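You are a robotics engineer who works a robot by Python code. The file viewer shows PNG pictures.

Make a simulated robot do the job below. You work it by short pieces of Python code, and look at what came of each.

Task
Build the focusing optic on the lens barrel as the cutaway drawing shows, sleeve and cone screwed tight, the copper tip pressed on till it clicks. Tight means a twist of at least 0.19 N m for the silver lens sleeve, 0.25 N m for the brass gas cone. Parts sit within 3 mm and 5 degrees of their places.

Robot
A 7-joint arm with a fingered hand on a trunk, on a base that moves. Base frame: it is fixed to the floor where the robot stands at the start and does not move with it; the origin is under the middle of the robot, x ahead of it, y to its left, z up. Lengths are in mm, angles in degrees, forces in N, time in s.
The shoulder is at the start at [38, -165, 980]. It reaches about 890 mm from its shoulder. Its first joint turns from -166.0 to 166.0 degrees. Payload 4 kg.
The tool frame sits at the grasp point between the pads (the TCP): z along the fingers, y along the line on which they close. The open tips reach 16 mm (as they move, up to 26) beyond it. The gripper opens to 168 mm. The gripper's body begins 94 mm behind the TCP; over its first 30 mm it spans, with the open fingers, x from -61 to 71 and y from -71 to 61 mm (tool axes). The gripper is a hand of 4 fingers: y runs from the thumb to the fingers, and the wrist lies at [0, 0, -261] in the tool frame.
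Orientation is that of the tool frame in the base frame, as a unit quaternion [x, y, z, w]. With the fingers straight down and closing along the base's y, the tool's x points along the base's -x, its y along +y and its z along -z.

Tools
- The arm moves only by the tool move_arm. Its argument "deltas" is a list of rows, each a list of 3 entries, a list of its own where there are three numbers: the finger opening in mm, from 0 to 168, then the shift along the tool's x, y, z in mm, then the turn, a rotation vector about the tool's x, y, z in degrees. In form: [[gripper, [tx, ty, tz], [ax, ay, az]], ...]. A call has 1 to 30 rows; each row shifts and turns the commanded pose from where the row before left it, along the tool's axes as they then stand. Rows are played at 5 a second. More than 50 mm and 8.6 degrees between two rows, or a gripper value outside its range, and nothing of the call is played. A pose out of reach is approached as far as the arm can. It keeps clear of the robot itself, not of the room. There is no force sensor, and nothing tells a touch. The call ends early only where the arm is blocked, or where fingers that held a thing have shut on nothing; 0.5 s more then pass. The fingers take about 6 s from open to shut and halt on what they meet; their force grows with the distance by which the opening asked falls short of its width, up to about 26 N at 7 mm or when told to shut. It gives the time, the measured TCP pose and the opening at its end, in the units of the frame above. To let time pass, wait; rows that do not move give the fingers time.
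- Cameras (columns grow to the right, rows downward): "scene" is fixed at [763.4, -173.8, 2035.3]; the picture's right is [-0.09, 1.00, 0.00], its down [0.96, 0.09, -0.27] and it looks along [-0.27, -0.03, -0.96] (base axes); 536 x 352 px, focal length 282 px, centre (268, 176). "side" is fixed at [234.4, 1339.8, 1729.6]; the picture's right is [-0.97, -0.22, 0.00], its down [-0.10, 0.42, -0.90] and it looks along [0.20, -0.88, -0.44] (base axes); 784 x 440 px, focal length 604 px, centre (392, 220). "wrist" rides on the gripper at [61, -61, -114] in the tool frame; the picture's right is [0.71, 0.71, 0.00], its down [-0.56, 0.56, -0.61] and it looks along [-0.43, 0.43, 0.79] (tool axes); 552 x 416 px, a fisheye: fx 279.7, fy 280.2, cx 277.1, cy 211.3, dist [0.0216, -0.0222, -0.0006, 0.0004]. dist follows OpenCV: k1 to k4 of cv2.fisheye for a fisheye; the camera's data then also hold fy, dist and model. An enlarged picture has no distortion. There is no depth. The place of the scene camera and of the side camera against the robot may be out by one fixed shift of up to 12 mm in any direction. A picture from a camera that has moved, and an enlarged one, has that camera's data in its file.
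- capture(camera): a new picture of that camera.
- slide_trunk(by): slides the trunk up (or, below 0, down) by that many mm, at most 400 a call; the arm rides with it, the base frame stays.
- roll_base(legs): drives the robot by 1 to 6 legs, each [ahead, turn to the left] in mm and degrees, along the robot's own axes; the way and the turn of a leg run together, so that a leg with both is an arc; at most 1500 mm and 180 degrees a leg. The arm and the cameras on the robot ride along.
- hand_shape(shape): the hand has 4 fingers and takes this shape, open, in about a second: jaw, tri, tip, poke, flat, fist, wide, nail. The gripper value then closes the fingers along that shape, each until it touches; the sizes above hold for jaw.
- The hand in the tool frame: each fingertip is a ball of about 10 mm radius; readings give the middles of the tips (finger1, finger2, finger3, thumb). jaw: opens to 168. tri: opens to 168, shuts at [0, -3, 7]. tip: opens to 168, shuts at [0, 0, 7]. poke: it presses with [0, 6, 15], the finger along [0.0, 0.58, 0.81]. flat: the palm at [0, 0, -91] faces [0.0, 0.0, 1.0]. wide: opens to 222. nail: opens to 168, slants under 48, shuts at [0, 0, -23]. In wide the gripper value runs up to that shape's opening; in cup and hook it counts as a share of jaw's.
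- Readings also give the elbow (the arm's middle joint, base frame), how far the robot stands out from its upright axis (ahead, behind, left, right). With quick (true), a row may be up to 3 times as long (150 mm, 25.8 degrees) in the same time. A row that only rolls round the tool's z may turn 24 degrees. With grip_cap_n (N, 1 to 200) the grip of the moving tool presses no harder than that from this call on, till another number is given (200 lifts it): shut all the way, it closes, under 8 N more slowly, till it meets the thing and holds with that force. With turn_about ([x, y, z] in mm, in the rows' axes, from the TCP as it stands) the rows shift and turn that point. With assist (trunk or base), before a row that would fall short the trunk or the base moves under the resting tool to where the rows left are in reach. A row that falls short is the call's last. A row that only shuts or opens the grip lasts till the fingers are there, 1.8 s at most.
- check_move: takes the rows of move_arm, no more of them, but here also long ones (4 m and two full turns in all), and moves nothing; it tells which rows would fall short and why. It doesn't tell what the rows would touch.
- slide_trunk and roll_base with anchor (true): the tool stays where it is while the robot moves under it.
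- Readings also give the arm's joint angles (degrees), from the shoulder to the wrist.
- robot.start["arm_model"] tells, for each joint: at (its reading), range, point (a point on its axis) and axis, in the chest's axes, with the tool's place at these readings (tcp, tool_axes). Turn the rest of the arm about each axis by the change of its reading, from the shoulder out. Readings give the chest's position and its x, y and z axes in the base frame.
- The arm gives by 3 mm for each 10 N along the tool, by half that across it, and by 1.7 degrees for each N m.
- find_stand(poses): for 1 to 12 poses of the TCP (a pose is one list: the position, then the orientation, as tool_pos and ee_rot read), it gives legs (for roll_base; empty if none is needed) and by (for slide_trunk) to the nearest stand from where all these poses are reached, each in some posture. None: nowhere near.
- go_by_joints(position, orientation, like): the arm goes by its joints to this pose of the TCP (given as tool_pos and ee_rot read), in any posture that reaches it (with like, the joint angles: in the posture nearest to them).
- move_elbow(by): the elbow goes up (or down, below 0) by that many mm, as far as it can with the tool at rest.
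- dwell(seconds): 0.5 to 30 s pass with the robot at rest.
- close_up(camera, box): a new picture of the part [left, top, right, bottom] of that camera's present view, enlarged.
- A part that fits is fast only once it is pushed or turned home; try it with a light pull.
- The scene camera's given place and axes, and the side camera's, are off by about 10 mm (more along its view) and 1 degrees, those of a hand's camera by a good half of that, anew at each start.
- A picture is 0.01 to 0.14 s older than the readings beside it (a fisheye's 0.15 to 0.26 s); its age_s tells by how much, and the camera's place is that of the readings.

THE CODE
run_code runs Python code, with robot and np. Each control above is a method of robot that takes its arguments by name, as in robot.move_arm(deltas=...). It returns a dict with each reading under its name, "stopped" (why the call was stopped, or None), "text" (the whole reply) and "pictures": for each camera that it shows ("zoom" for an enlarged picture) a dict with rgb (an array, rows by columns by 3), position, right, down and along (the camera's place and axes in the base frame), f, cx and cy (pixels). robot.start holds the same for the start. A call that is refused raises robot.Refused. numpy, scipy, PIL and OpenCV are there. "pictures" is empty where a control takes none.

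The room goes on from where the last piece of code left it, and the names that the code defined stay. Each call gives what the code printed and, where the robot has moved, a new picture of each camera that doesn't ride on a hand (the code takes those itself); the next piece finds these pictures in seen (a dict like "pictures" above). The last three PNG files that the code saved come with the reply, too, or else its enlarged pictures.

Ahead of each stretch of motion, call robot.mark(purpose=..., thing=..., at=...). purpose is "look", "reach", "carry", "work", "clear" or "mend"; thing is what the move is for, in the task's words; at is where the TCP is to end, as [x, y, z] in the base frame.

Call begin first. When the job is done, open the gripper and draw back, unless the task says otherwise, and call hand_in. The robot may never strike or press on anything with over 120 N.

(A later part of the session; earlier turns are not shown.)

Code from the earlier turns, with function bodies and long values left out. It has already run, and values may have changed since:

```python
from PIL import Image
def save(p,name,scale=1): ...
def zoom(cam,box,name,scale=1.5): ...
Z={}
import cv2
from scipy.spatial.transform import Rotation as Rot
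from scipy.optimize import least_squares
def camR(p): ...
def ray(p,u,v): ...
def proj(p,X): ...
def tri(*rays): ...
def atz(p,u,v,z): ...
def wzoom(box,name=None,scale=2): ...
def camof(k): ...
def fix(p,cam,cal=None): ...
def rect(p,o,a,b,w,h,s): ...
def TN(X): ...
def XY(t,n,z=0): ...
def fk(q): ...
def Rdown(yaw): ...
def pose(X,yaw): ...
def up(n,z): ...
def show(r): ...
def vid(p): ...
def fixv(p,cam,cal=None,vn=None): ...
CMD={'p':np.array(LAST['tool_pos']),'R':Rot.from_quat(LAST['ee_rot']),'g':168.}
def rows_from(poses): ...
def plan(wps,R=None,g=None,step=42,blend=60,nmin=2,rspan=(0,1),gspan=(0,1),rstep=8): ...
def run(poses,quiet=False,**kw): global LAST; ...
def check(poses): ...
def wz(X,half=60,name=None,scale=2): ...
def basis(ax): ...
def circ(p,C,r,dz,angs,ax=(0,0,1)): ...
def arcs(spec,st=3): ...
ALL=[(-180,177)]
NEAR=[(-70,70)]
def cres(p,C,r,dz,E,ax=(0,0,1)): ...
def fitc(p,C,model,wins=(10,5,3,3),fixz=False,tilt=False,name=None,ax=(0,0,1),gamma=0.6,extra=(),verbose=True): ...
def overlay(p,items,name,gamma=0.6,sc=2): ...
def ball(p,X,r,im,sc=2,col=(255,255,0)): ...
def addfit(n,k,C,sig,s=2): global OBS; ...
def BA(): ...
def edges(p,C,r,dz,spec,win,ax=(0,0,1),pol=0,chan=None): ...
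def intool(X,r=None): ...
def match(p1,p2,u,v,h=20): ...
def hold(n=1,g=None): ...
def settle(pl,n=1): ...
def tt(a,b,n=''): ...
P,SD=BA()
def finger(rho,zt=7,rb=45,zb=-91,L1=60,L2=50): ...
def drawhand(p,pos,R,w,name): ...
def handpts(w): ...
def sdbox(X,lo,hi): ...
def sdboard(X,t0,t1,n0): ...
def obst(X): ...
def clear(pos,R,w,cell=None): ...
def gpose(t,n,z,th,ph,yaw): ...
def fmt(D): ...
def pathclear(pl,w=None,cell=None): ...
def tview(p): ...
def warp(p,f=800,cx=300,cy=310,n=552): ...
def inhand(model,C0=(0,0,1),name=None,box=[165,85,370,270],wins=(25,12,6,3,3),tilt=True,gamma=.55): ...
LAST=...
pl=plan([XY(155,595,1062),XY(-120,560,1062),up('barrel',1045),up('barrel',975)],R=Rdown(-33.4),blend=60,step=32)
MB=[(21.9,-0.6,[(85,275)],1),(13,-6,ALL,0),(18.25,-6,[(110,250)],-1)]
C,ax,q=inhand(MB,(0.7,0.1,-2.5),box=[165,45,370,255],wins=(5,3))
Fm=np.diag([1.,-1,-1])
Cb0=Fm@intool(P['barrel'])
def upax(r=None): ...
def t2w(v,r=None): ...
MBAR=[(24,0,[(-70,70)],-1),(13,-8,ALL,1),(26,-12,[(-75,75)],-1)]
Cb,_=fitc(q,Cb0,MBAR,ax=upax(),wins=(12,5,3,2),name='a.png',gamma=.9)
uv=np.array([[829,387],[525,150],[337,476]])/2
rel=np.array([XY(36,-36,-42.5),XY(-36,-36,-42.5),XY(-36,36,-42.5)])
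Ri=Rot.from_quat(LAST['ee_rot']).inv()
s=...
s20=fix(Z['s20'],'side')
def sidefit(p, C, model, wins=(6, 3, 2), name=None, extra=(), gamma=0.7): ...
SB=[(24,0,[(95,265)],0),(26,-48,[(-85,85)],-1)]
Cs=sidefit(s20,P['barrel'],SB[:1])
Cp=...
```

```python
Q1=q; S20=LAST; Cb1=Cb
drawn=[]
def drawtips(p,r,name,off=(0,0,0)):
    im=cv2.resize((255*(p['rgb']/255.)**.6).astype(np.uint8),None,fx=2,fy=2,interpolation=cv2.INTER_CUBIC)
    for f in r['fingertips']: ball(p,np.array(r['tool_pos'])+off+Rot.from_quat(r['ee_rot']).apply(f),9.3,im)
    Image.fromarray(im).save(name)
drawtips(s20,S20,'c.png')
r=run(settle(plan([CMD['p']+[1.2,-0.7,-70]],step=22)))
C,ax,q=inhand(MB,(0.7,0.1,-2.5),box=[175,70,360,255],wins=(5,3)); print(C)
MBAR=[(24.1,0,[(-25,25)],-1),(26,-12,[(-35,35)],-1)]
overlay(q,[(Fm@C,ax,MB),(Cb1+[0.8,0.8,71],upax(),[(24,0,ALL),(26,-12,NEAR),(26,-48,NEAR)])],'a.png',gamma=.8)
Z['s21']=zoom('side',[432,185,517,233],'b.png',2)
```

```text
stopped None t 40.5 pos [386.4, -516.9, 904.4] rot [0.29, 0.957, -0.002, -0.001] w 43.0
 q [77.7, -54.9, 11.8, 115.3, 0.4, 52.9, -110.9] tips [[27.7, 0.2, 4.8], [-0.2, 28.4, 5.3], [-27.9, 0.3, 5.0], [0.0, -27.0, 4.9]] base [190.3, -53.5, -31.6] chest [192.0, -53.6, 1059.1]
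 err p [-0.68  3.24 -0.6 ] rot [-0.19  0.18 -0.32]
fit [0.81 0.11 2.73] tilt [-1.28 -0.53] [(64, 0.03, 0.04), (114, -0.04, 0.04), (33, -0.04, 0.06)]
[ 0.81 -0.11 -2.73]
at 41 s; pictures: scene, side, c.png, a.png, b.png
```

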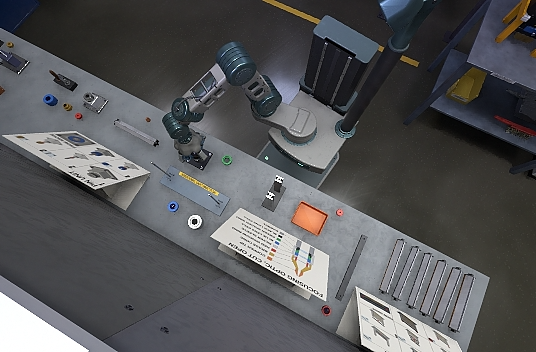

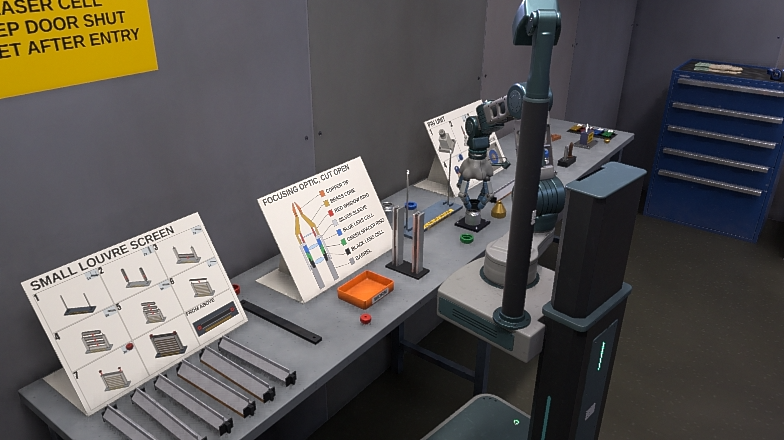

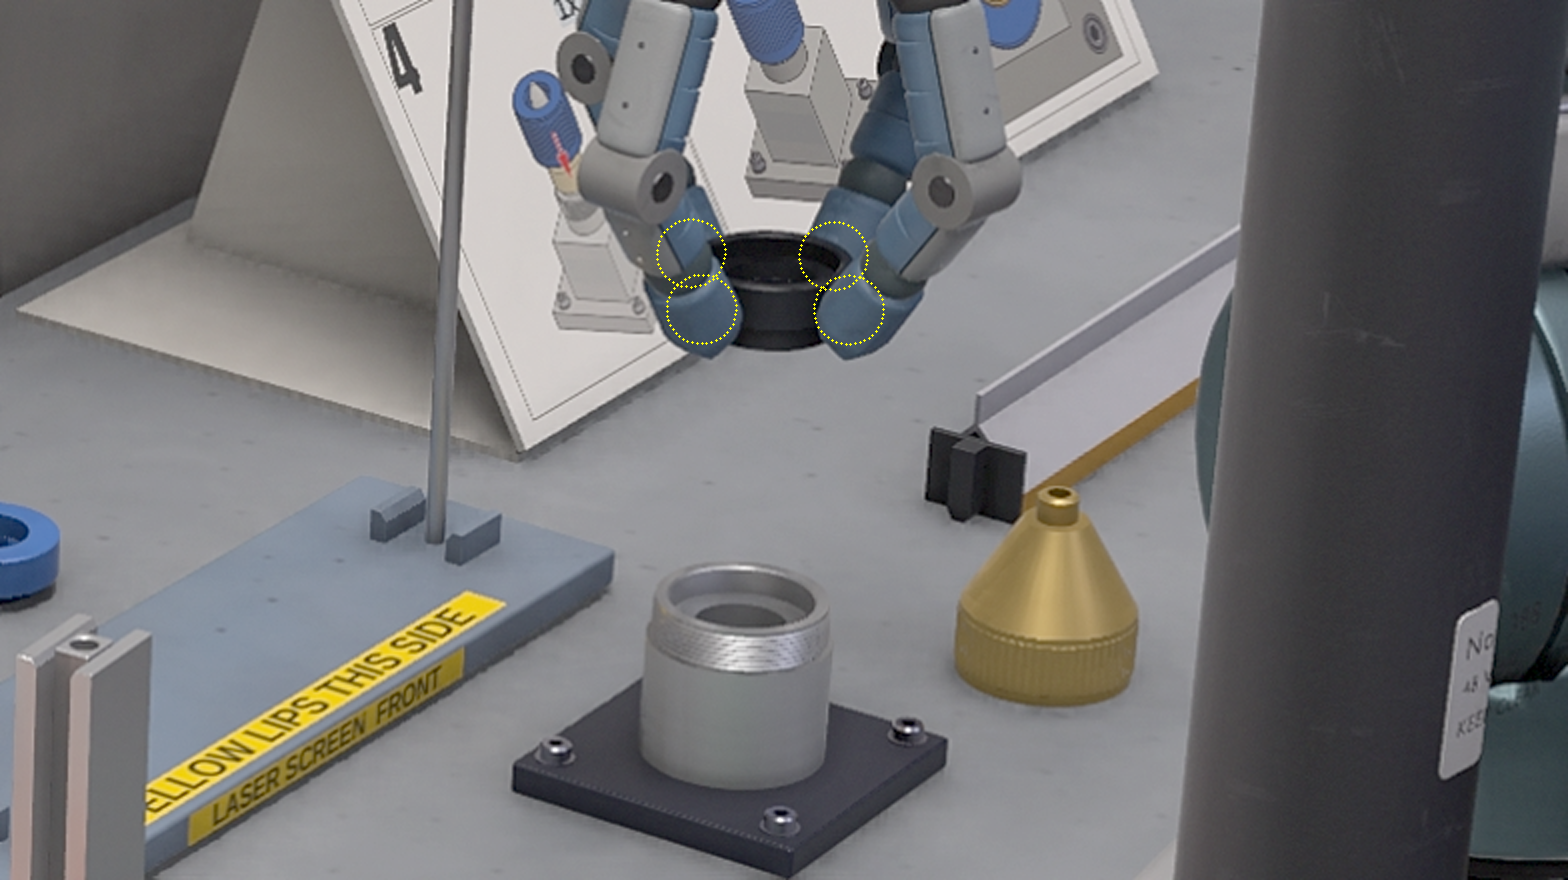

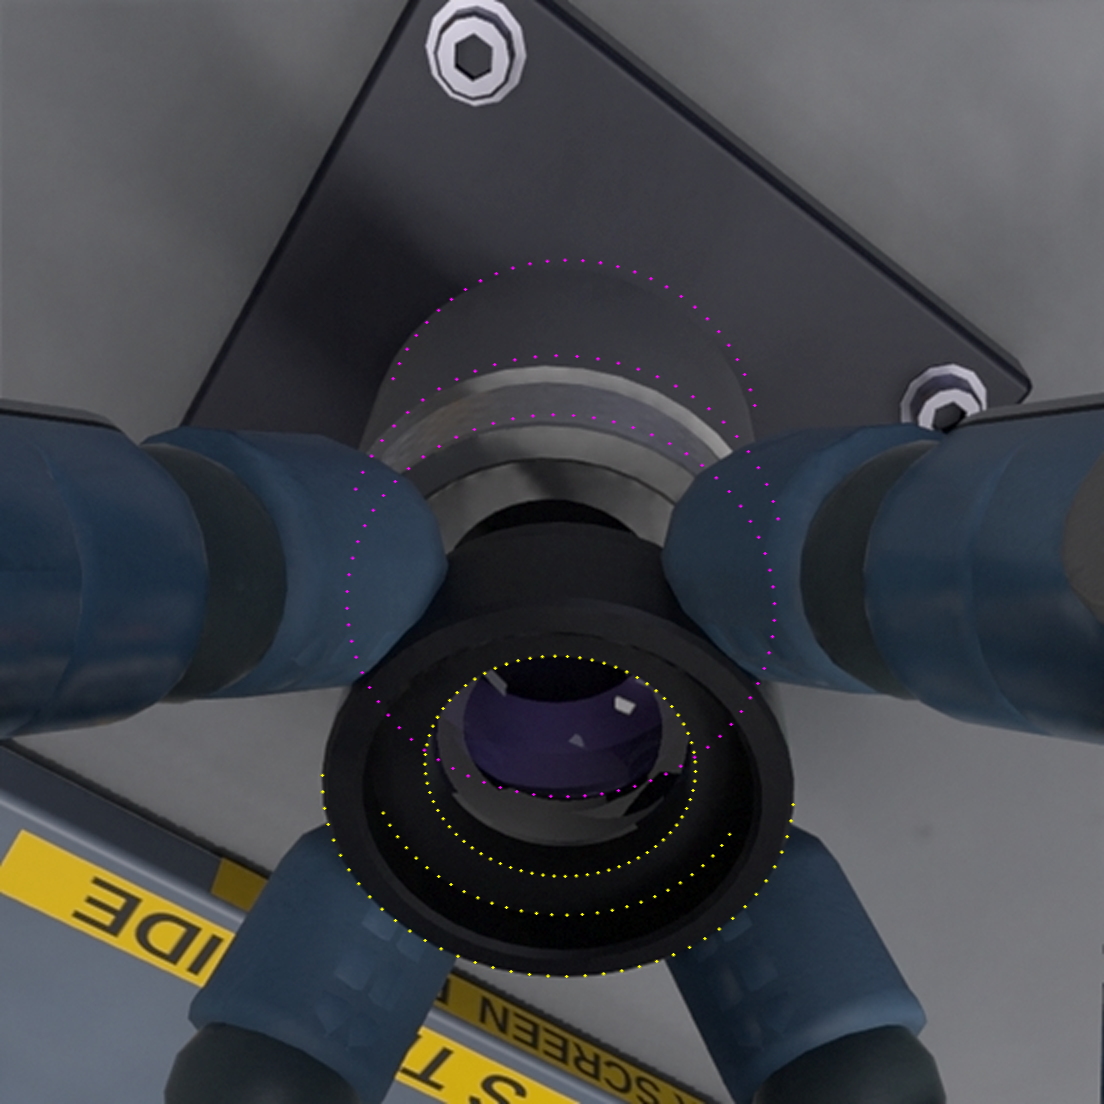

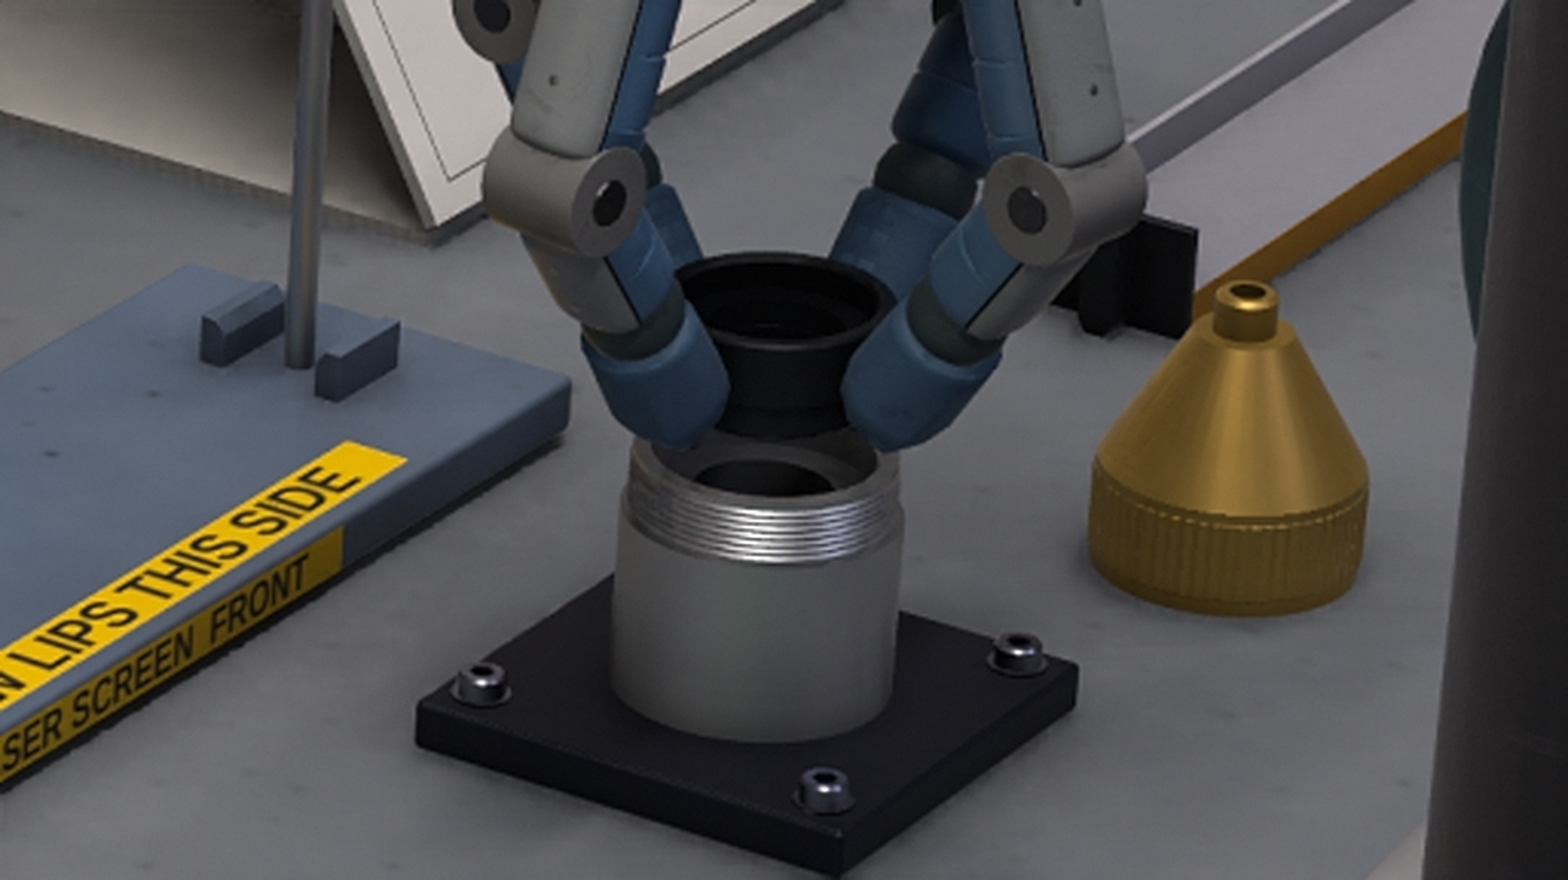

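```python
Q2=q; S21=LAST
def bolts(q,uv,idx,C0,r=None):
    r=r or LAST; Ri=Rot.from_quat(r['ee_rot']).inv()
    rel=np.array([XY(36,-36,-42.5),XY(-36,-36,-42.5),XY(-36,36,-42.5),XY(36,36,-42.5)])[idx]
    s=least_squares(lambda x:(proj(q,x+Ri.apply(rel)@Fm)-np.array(uv)/2).ravel(),C0); print('bolts',s.x,s.fun); return s.x
Cb2=bolts(Q2,[[948,417],[473,57]],[0,1],[0,0,-30])
MBAR=[(24.1,0,[(-28,28)],-1),(26,-12,[(-42,42)],-1),(13,-8,[(-35,35)],1),(20.25,0,[(-30,30)],0)]
Cb2b,_=fitc(Q2,Cb2,MBAR,ax=upax(),wins=(4,3,2),name='a.png',gamma=.8)
print(Cb2-Cb1, t2w(Cb2-Cb1), t2w(Cb2-Fm@C),t2w(Cb2b-Fm@C))
Z['s22']=robot.close_up(camera='side',box=[412,160,542,233])['pictures']['zoom']
d,_=match(Z['s20'],Z['s22'],470,95,14); d2,_=match(Z['s20'],Z['s22'],325,92,14); print(d,d2)
X=np.array([340,-480,1010.]); print(proj(s20,X+[1.2,-0.7,-70])-proj(s20,X),proj(s20,X))
s21=fix(Z['s21'],'side')
SB=[(26,-47.5,[(-85,85)],-1)]+[(26,-z,[(-90,-90),(90,90)],-1) for z in range(32,46)]
Cs=sidefit(s21,P['barrel'],SB,wins=(3,2))
Cp=sidefit(s21,P['barrel']+[-1,0,32],[(21.9,-.5,[(130,230)],1),(19.85,-18.5,[(-35,35)],1)],name='b.png',extra=[(Cs,(0,0,1),SB+[(24,0,ALL)])])
print(Cs-Cp)
o,dd=ray(s21,785/2,390/2); X=o+dd*((-519.4+19.5-o[1])/dd[1]); print('finger mid',X, 'centre x',X[0]+19.5*np.tan(np.radians(11.3)))
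```

```text
bolts [ -0.14   1.6  -28.77] [ 0.12 -0.15 -0.1   0.13]
fit [  0.18   1.83 -27.47] tilt [0.04 0.25] [(17, 0.08, 0.08), (29, -0.04, 0.04), (24, -0.04, 0.04), (13, 0.25, 0.25)]
[ 0.47  1.96 75.8 ] [-1.24 -1.13 75.81] [ -0.12  -1.87 -31.49] [ -0.52  -1.88 -30.19]
[-13.72 123.81] [-11.48 123.81]
[[-12.37 120.65]] [[465.89 105.96]]
side fit [ 385.29 -519.49  875.62] 0.14
side fit [ 384.91 -519.44  905.62] 0.15
[  0.38  -0.05 -30.  ]
finger mid [ 381.28 -499.9   896.17] centre x 385.17420190925327
at 41 s; pictures: a.png, b.png
```

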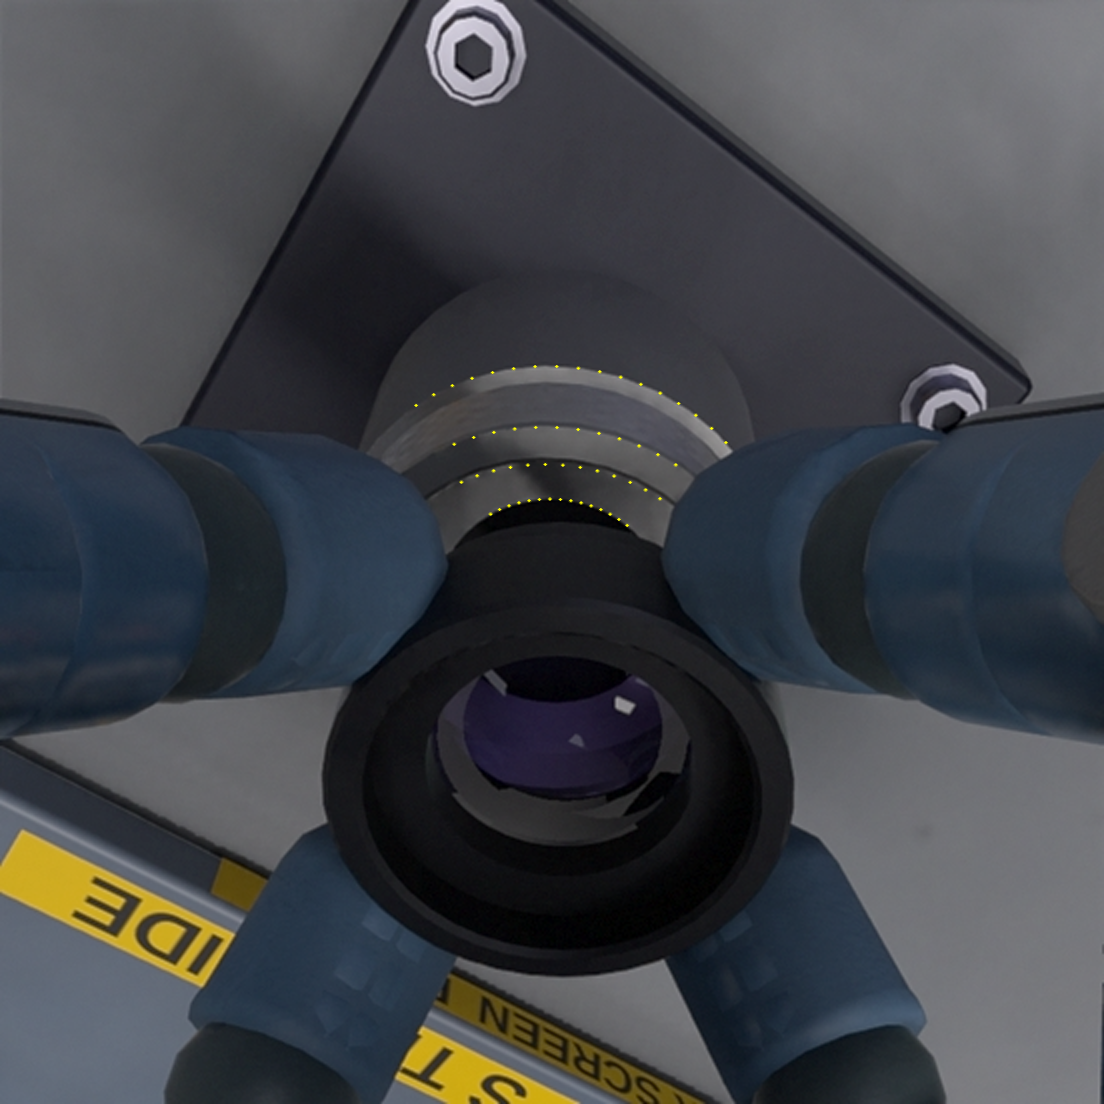

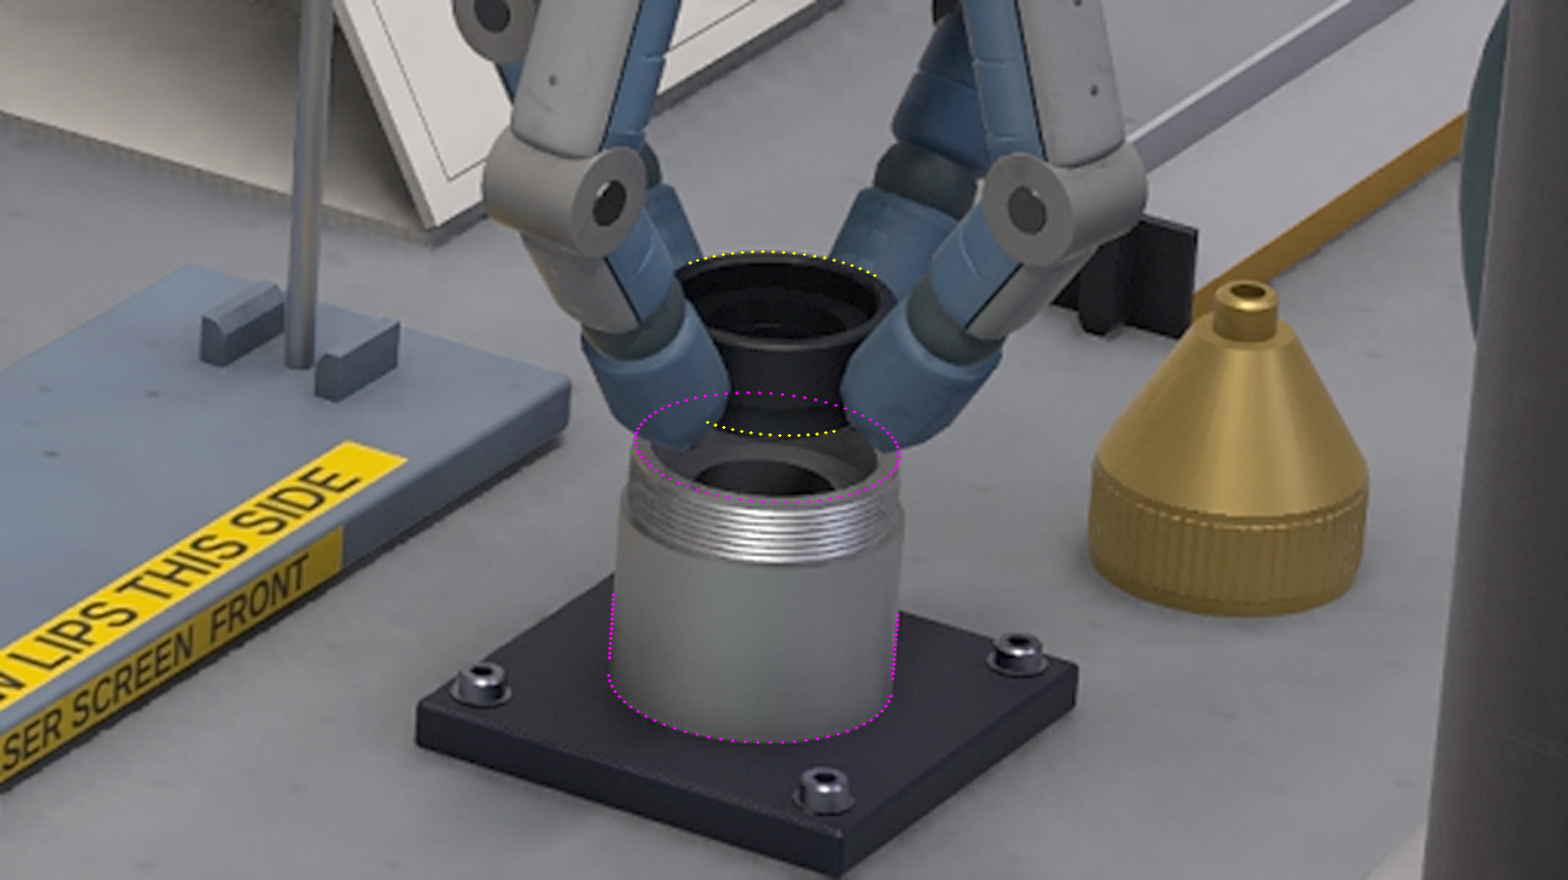

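```python
r=run(settle(plan([CMD['p']+[0.5,-1.8,-7.5]],step=5)))
C,ax,q=inhand(MB,(0.7,0.1,-2.5),box=[175,70,360,255],wins=(5,3)); print(C)
MBAR=[(24.2,0,[(-22,22)],-1),(26,-12,[(-35,35)],-1)]
Cb3,_=fitc(q,[0.8,0.2,-20.7],MBAR,ax=upax(),wins=(7,3,2),fixz=True,name='a.png',gamma=.8); print(t2w(Cb3-Fm@C))
Z['s23']=robot.close_up(camera='side',box=[432,185,517,233])['pictures']['zoom']; s23=fix(Z['s23'],'side')
Cp=sidefit(s23,Cs+[0,0,22.5],[(21.9,-.5,[(130,230)],1),(19.85,-18.5,[(-30,30)],1)],wins=(3,2),name='b.png',extra=[(Cs,(0,0,1),SB+[(24,0,ALL)])]); print(Cs-Cp)
```

```text
stopped None t 41.4 pos [386.6, -519.2, 896.7] rot [0.29, 0.957, -0.002, -0.001] w 43.0
 q [77.5, -54.7, 13.0, 115.4, 0.4, 51.6, -110.9] tips [[27.7, 0.2, 4.8], [-0.2, 28.4, 5.3], [-27.9, 0.3, 5.0], [0.0, -27.0, 4.9]] base [190.3, -53.5, -31.6] chest [192.0, -53.6, 1059.2]
 err p [-0.98  2.74 -0.8 ] rot [-0.19  0.18 -0.32]
fit [0.77 0.08 2.66] tilt [-1.27 -0.53] [(63, 0.04, 0.05), (113, -0.04, 0.04), (41, -0.07, 0.1)]
[ 0.77 -0.08 -2.66]
fit [  1.52   0.64 -20.7 ] tilt [0.04 0.25] [(15, -0.01, 0.02), (24, 0.0, 0.02)]
[ -1.    -0.13 -23.35]
side fit [ 385.52 -519.47  898.61] 0.11
[ -0.24  -0.02 -23.  ]
at 41 s; pictures: scene, side, a.png, b.png
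```

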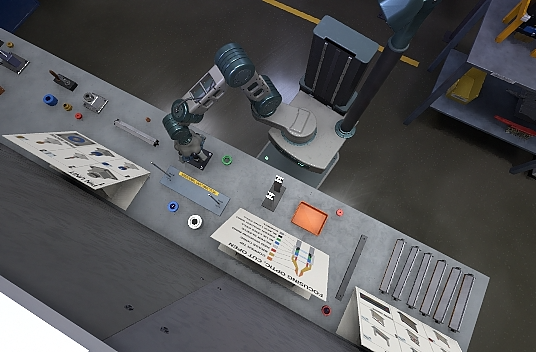

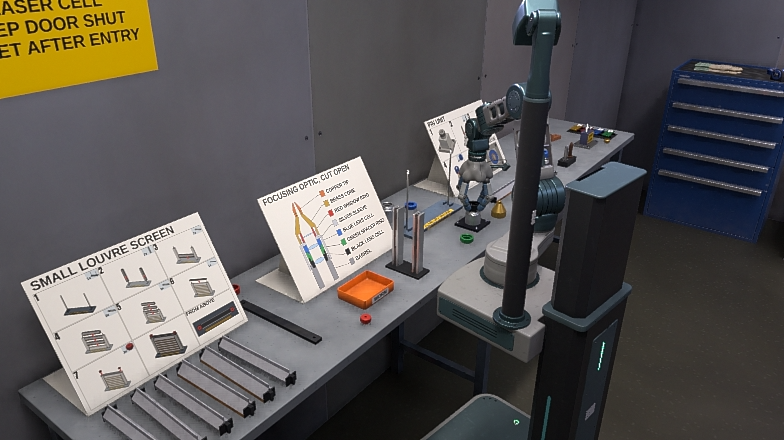

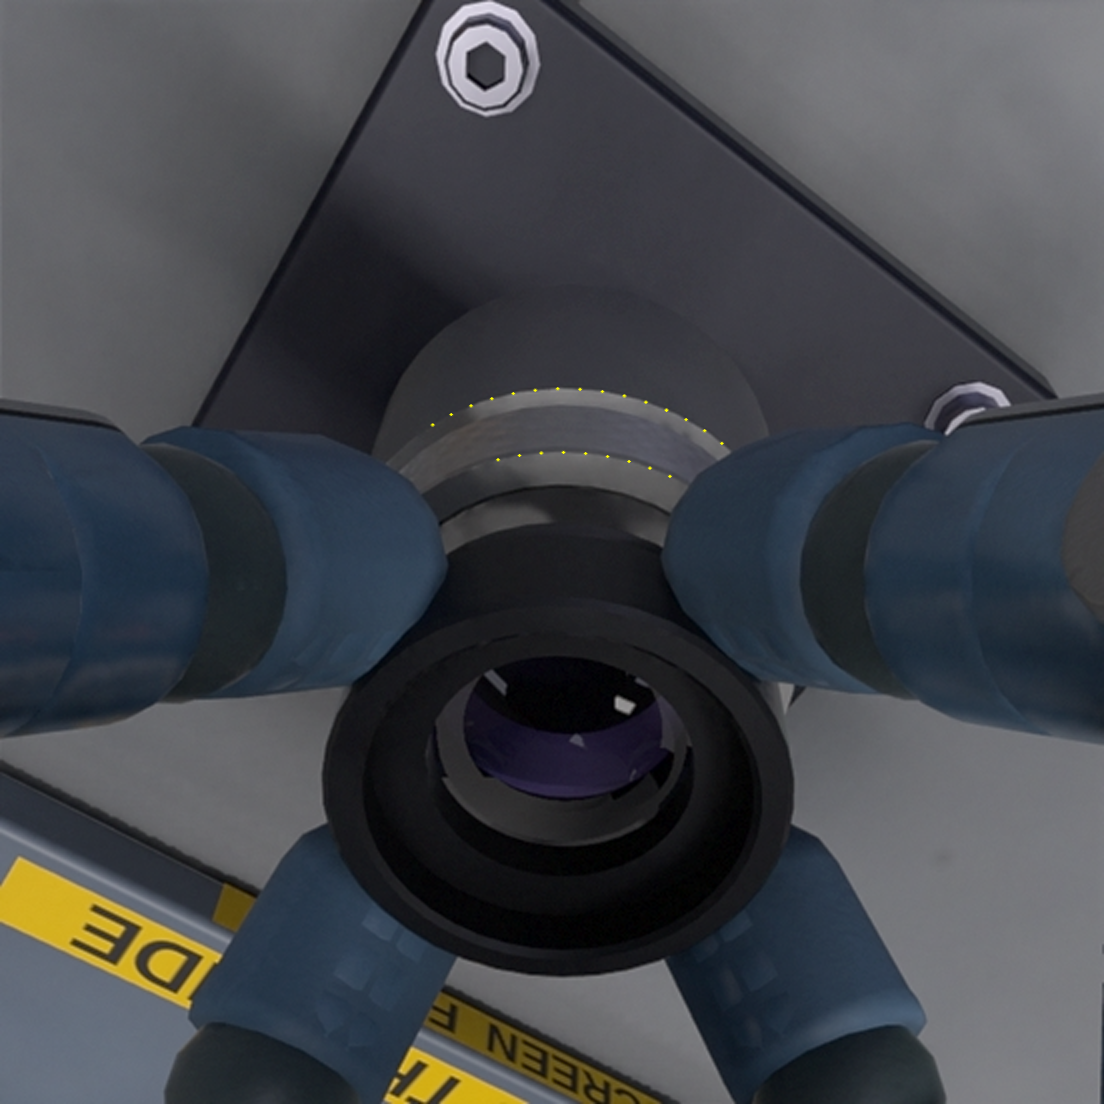

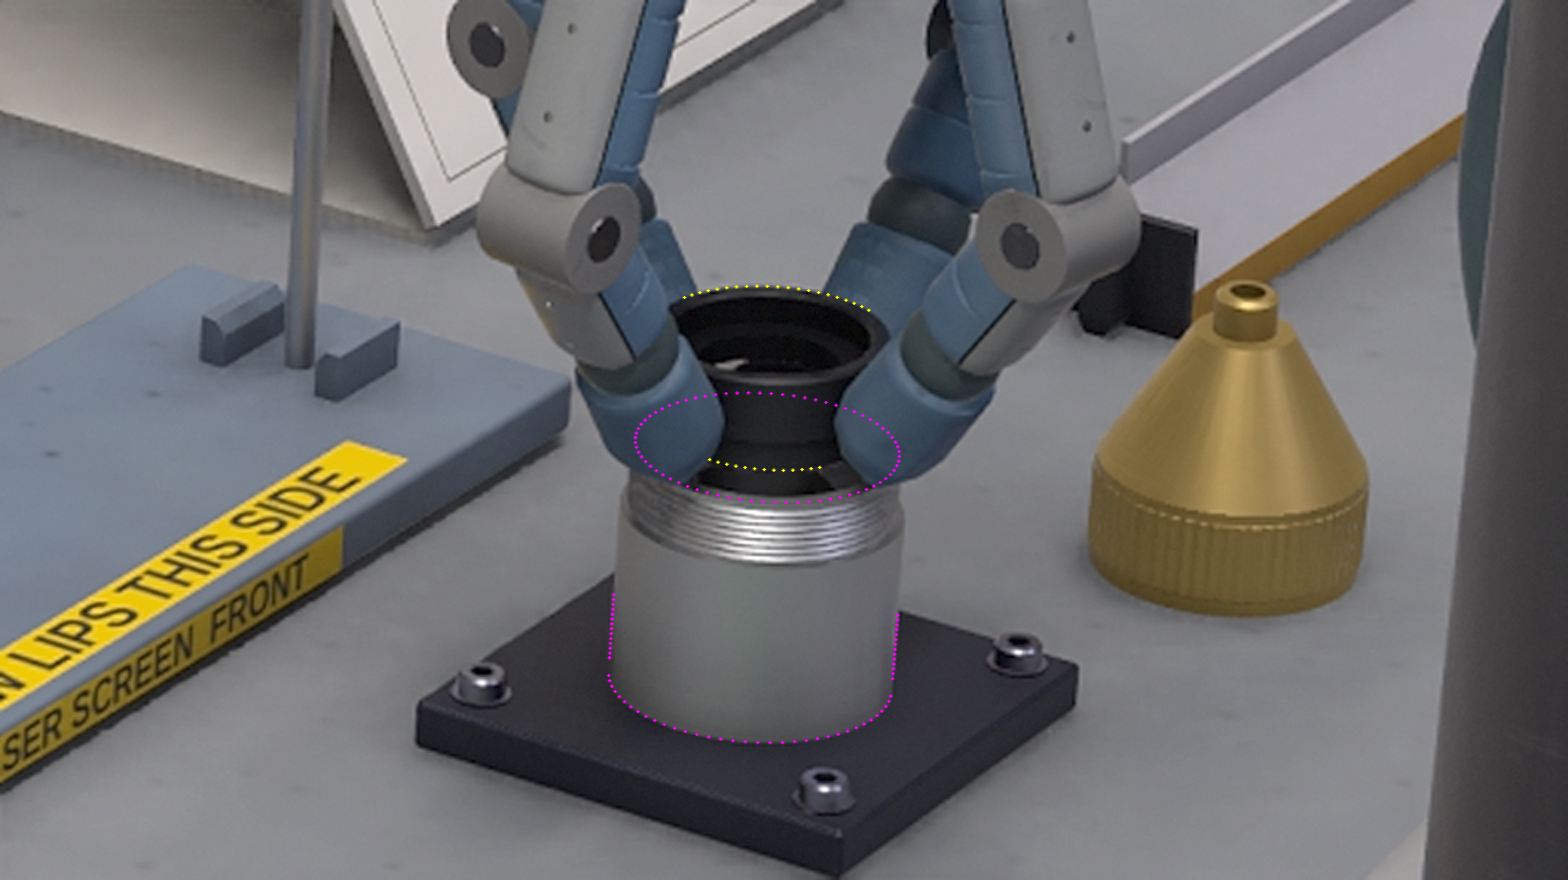

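```python
r=run(settle(plan([CMD['p']+[-0.2,0,-8]],step=3)))
C,ax,q=inhand(MB,(0.7,0.1,-2.5),box=[175,70,360,255],wins=(8,5,3),name='a.png'); print(C)
Z['s23']=robot.close_up(camera='side',box=[432,185,517,233])['pictures']['zoom']; s23=fix(Z['s23'],'side')
Cp=sidefit(s23,Cs+[0,0,15],[(21.9,-.5,[(130,230)],1)],wins=(3,2),name='b.png',extra=[(Cs,(0,0,1),SB+[(24,0,ALL)])]); print(Cs-Cp)
```

```text
stopped None t 42.5 pos [386.9, -519.5, 889.8] rot [0.29, 0.957, -0.002, -0.001] w 43.0
 q [77.6, -54.7, 13.8, 116.0, 0.4, 50.2, -111.0] tips [[27.7, 0.2, 4.8], [-0.2, 28.4, 5.3], [-27.9, 0.3, 5.0], [0.0, -27.0, 4.9]] base [190.3, -53.5, -31.6] chest [191.9, -53.5, 1059.2]
 err p [-0.48  2.44  0.3 ] rot [-0.19  0.18 -0.32]
fit [0.76 0.05 2.6 ] tilt [-1.22 -0.47] [(64, 0.04, 0.06), (113, -0.04, 0.04), (33, -0.02, 0.05)]
[ 0.76 -0.05 -2.6 ]
side fit [ 385.22 -519.5   891.08] 0.1
[  0.06   0.01 -15.47]
at 43 s; pictures: scene, side, a.png, b.png
```

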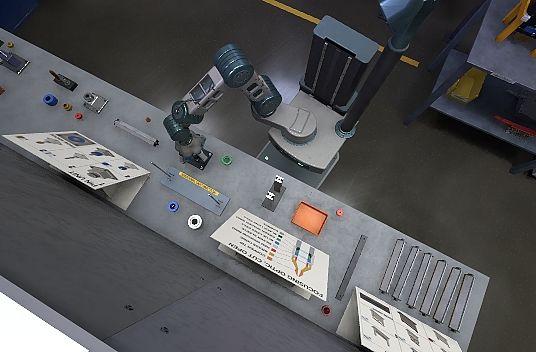

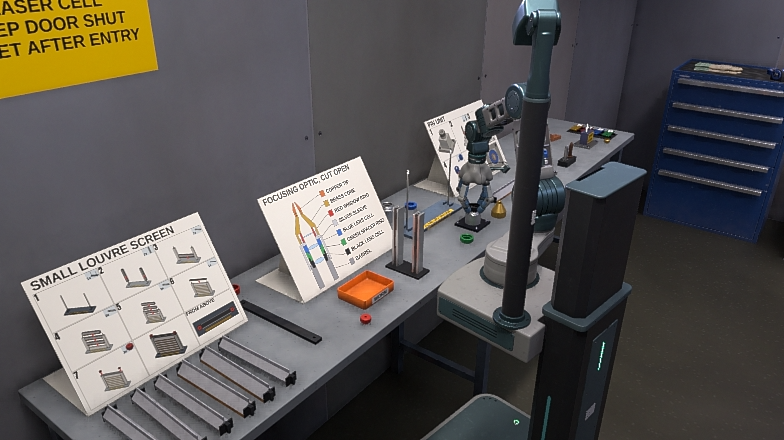

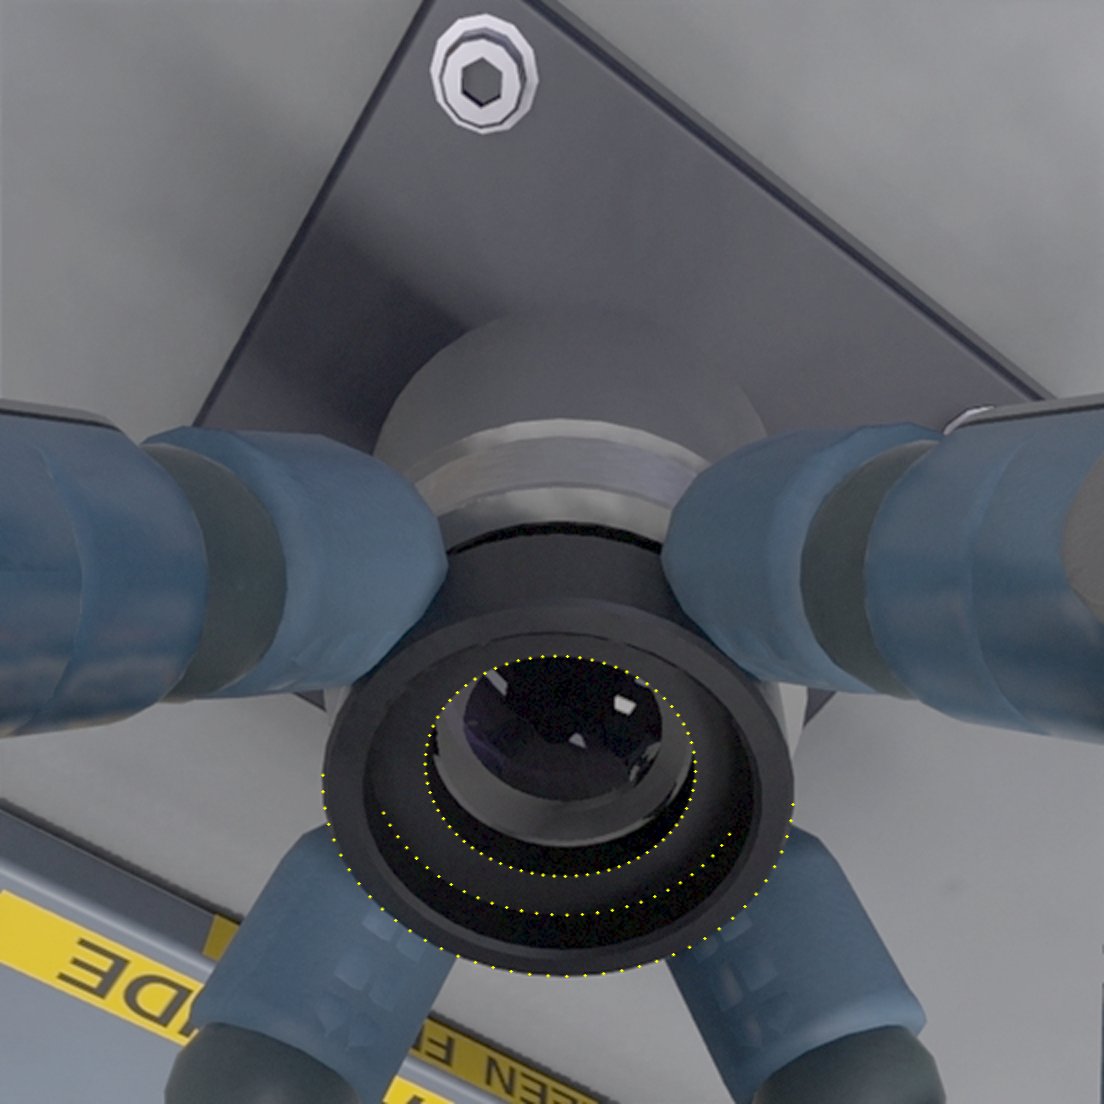

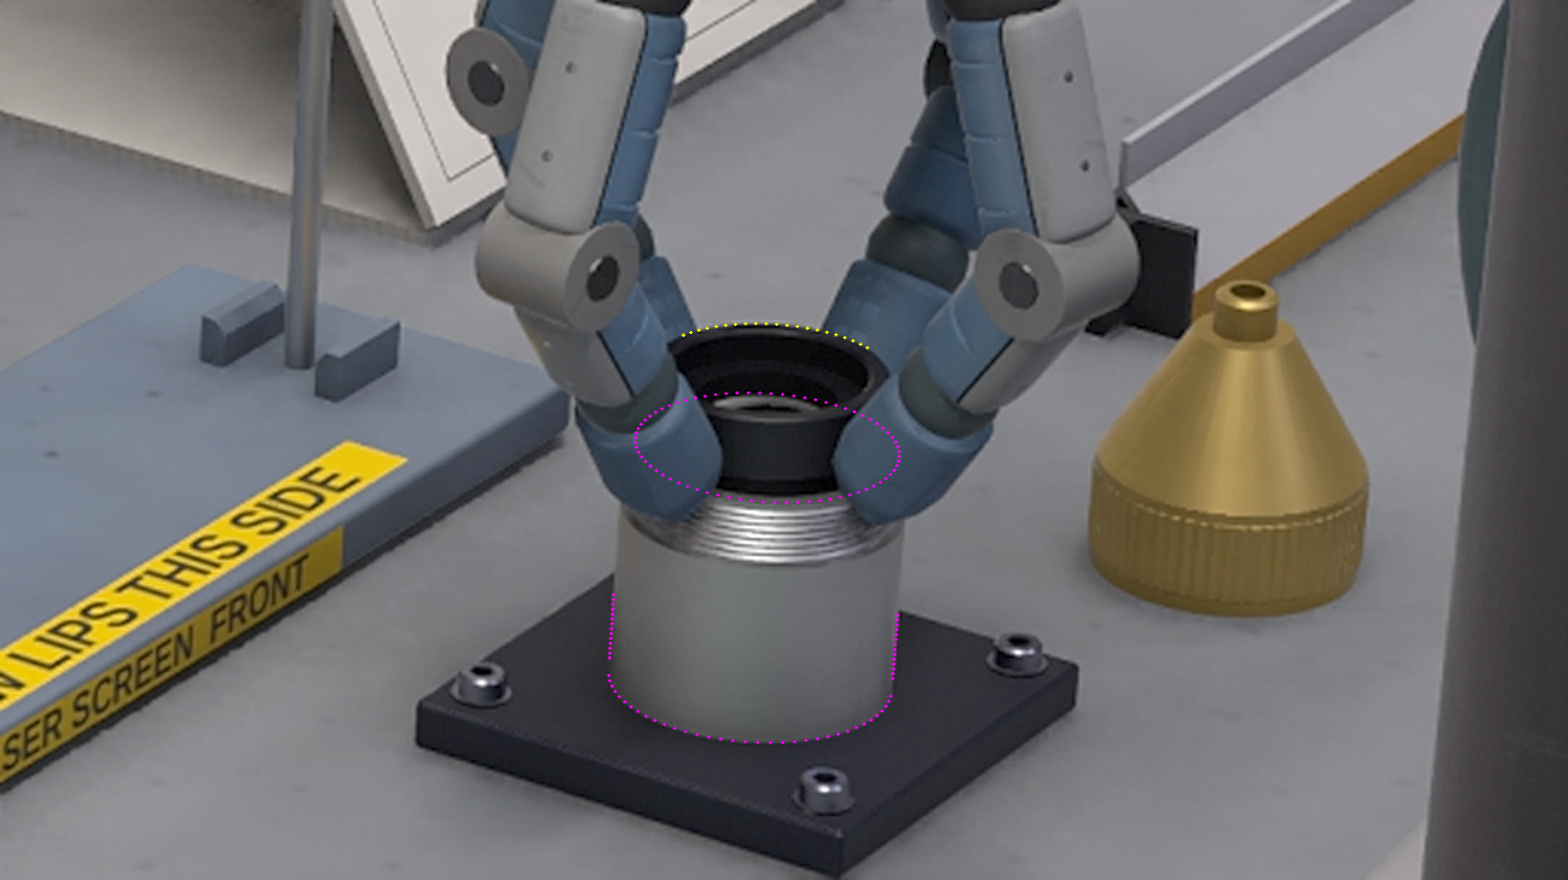

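```python
r=run(plan([CMD['p']+[0,0,-2.8]],step=2))
BARCMD=CMD['p'].copy(); print(BARCMD)
robot.mark(purpose='clear',thing='black lens cell',at=[387,-520,925])
r=run(hold(2,g=60))
C,ax,q=inhand(MB,(0.7,0.1,-1),box=[175,70,360,255],wins=(12,8,5,3),name='a.png'); print(C)
Z['s23']=robot.close_up(camera='side',box=[432,185,517,233])['pictures']['zoom']; s23=fix(Z['s23'],'side')
Cp=sidefit(s23,Cs+[0,0,12],[(21.9,-.5,[(130,230)],1)],wins=(3,2),name='b.png',extra=[(Cs,(0,0,1),SB)]); print(Cs-Cp)
```

```text
stopped None t 43.2 pos [386.1, -519.7, 887.7] rot [0.289, 0.957, -0.001, -0.002] w 43.0
 q [77.6, -54.5, 14.1, 115.9, 0.3, 50.1, -111.0] tips [[27.7, 0.2, 4.8], [-0.2, 28.4, 5.3], [-27.9, 0.3, 5.0], [0.0, -27.0, 4.9]] base [190.3, -53.5, -31.6] chest [191.9, -53.2, 1059.2]
 err p [-1.28  2.24  1.  ] rot [-0.04  0.25 -0.21]
[ 387.38 -521.94  886.7 ]
stopped None t 44.3 pos [386.6, -520.1, 885.7] rot [0.29, 0.957, -0.001, -0.001] w 59.6
 q [77.6, -54.6, 14.3, 116.1, 0.4, 49.7, -111.0] tips [[40.7, -0.2, 6.6], [-0.6, 40.2, 7.5], [-39.0, 0.8, 6.2], [0.0, -38.6, 6.9]] base [190.3, -53.5, -31.6] chest [192.0, -53.6, 1059.1]
 err p [-0.78  1.84 -1.  ] rot [-0.08  0.14 -0.32]
fit [ 1.02 -0.04  2.08] tilt [-0.07 -0.04] [(63, 0.04, 0.05), (115, -0.03, 0.03), (39, -0.0, 0.04)]
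[ 1.02  0.04 -2.08]
side fit [ 385.5  -519.47  887.45] 0.08
[ -0.21  -0.02 -11.83]
at 44 s; pictures: scene, side, a.png, b.png
```

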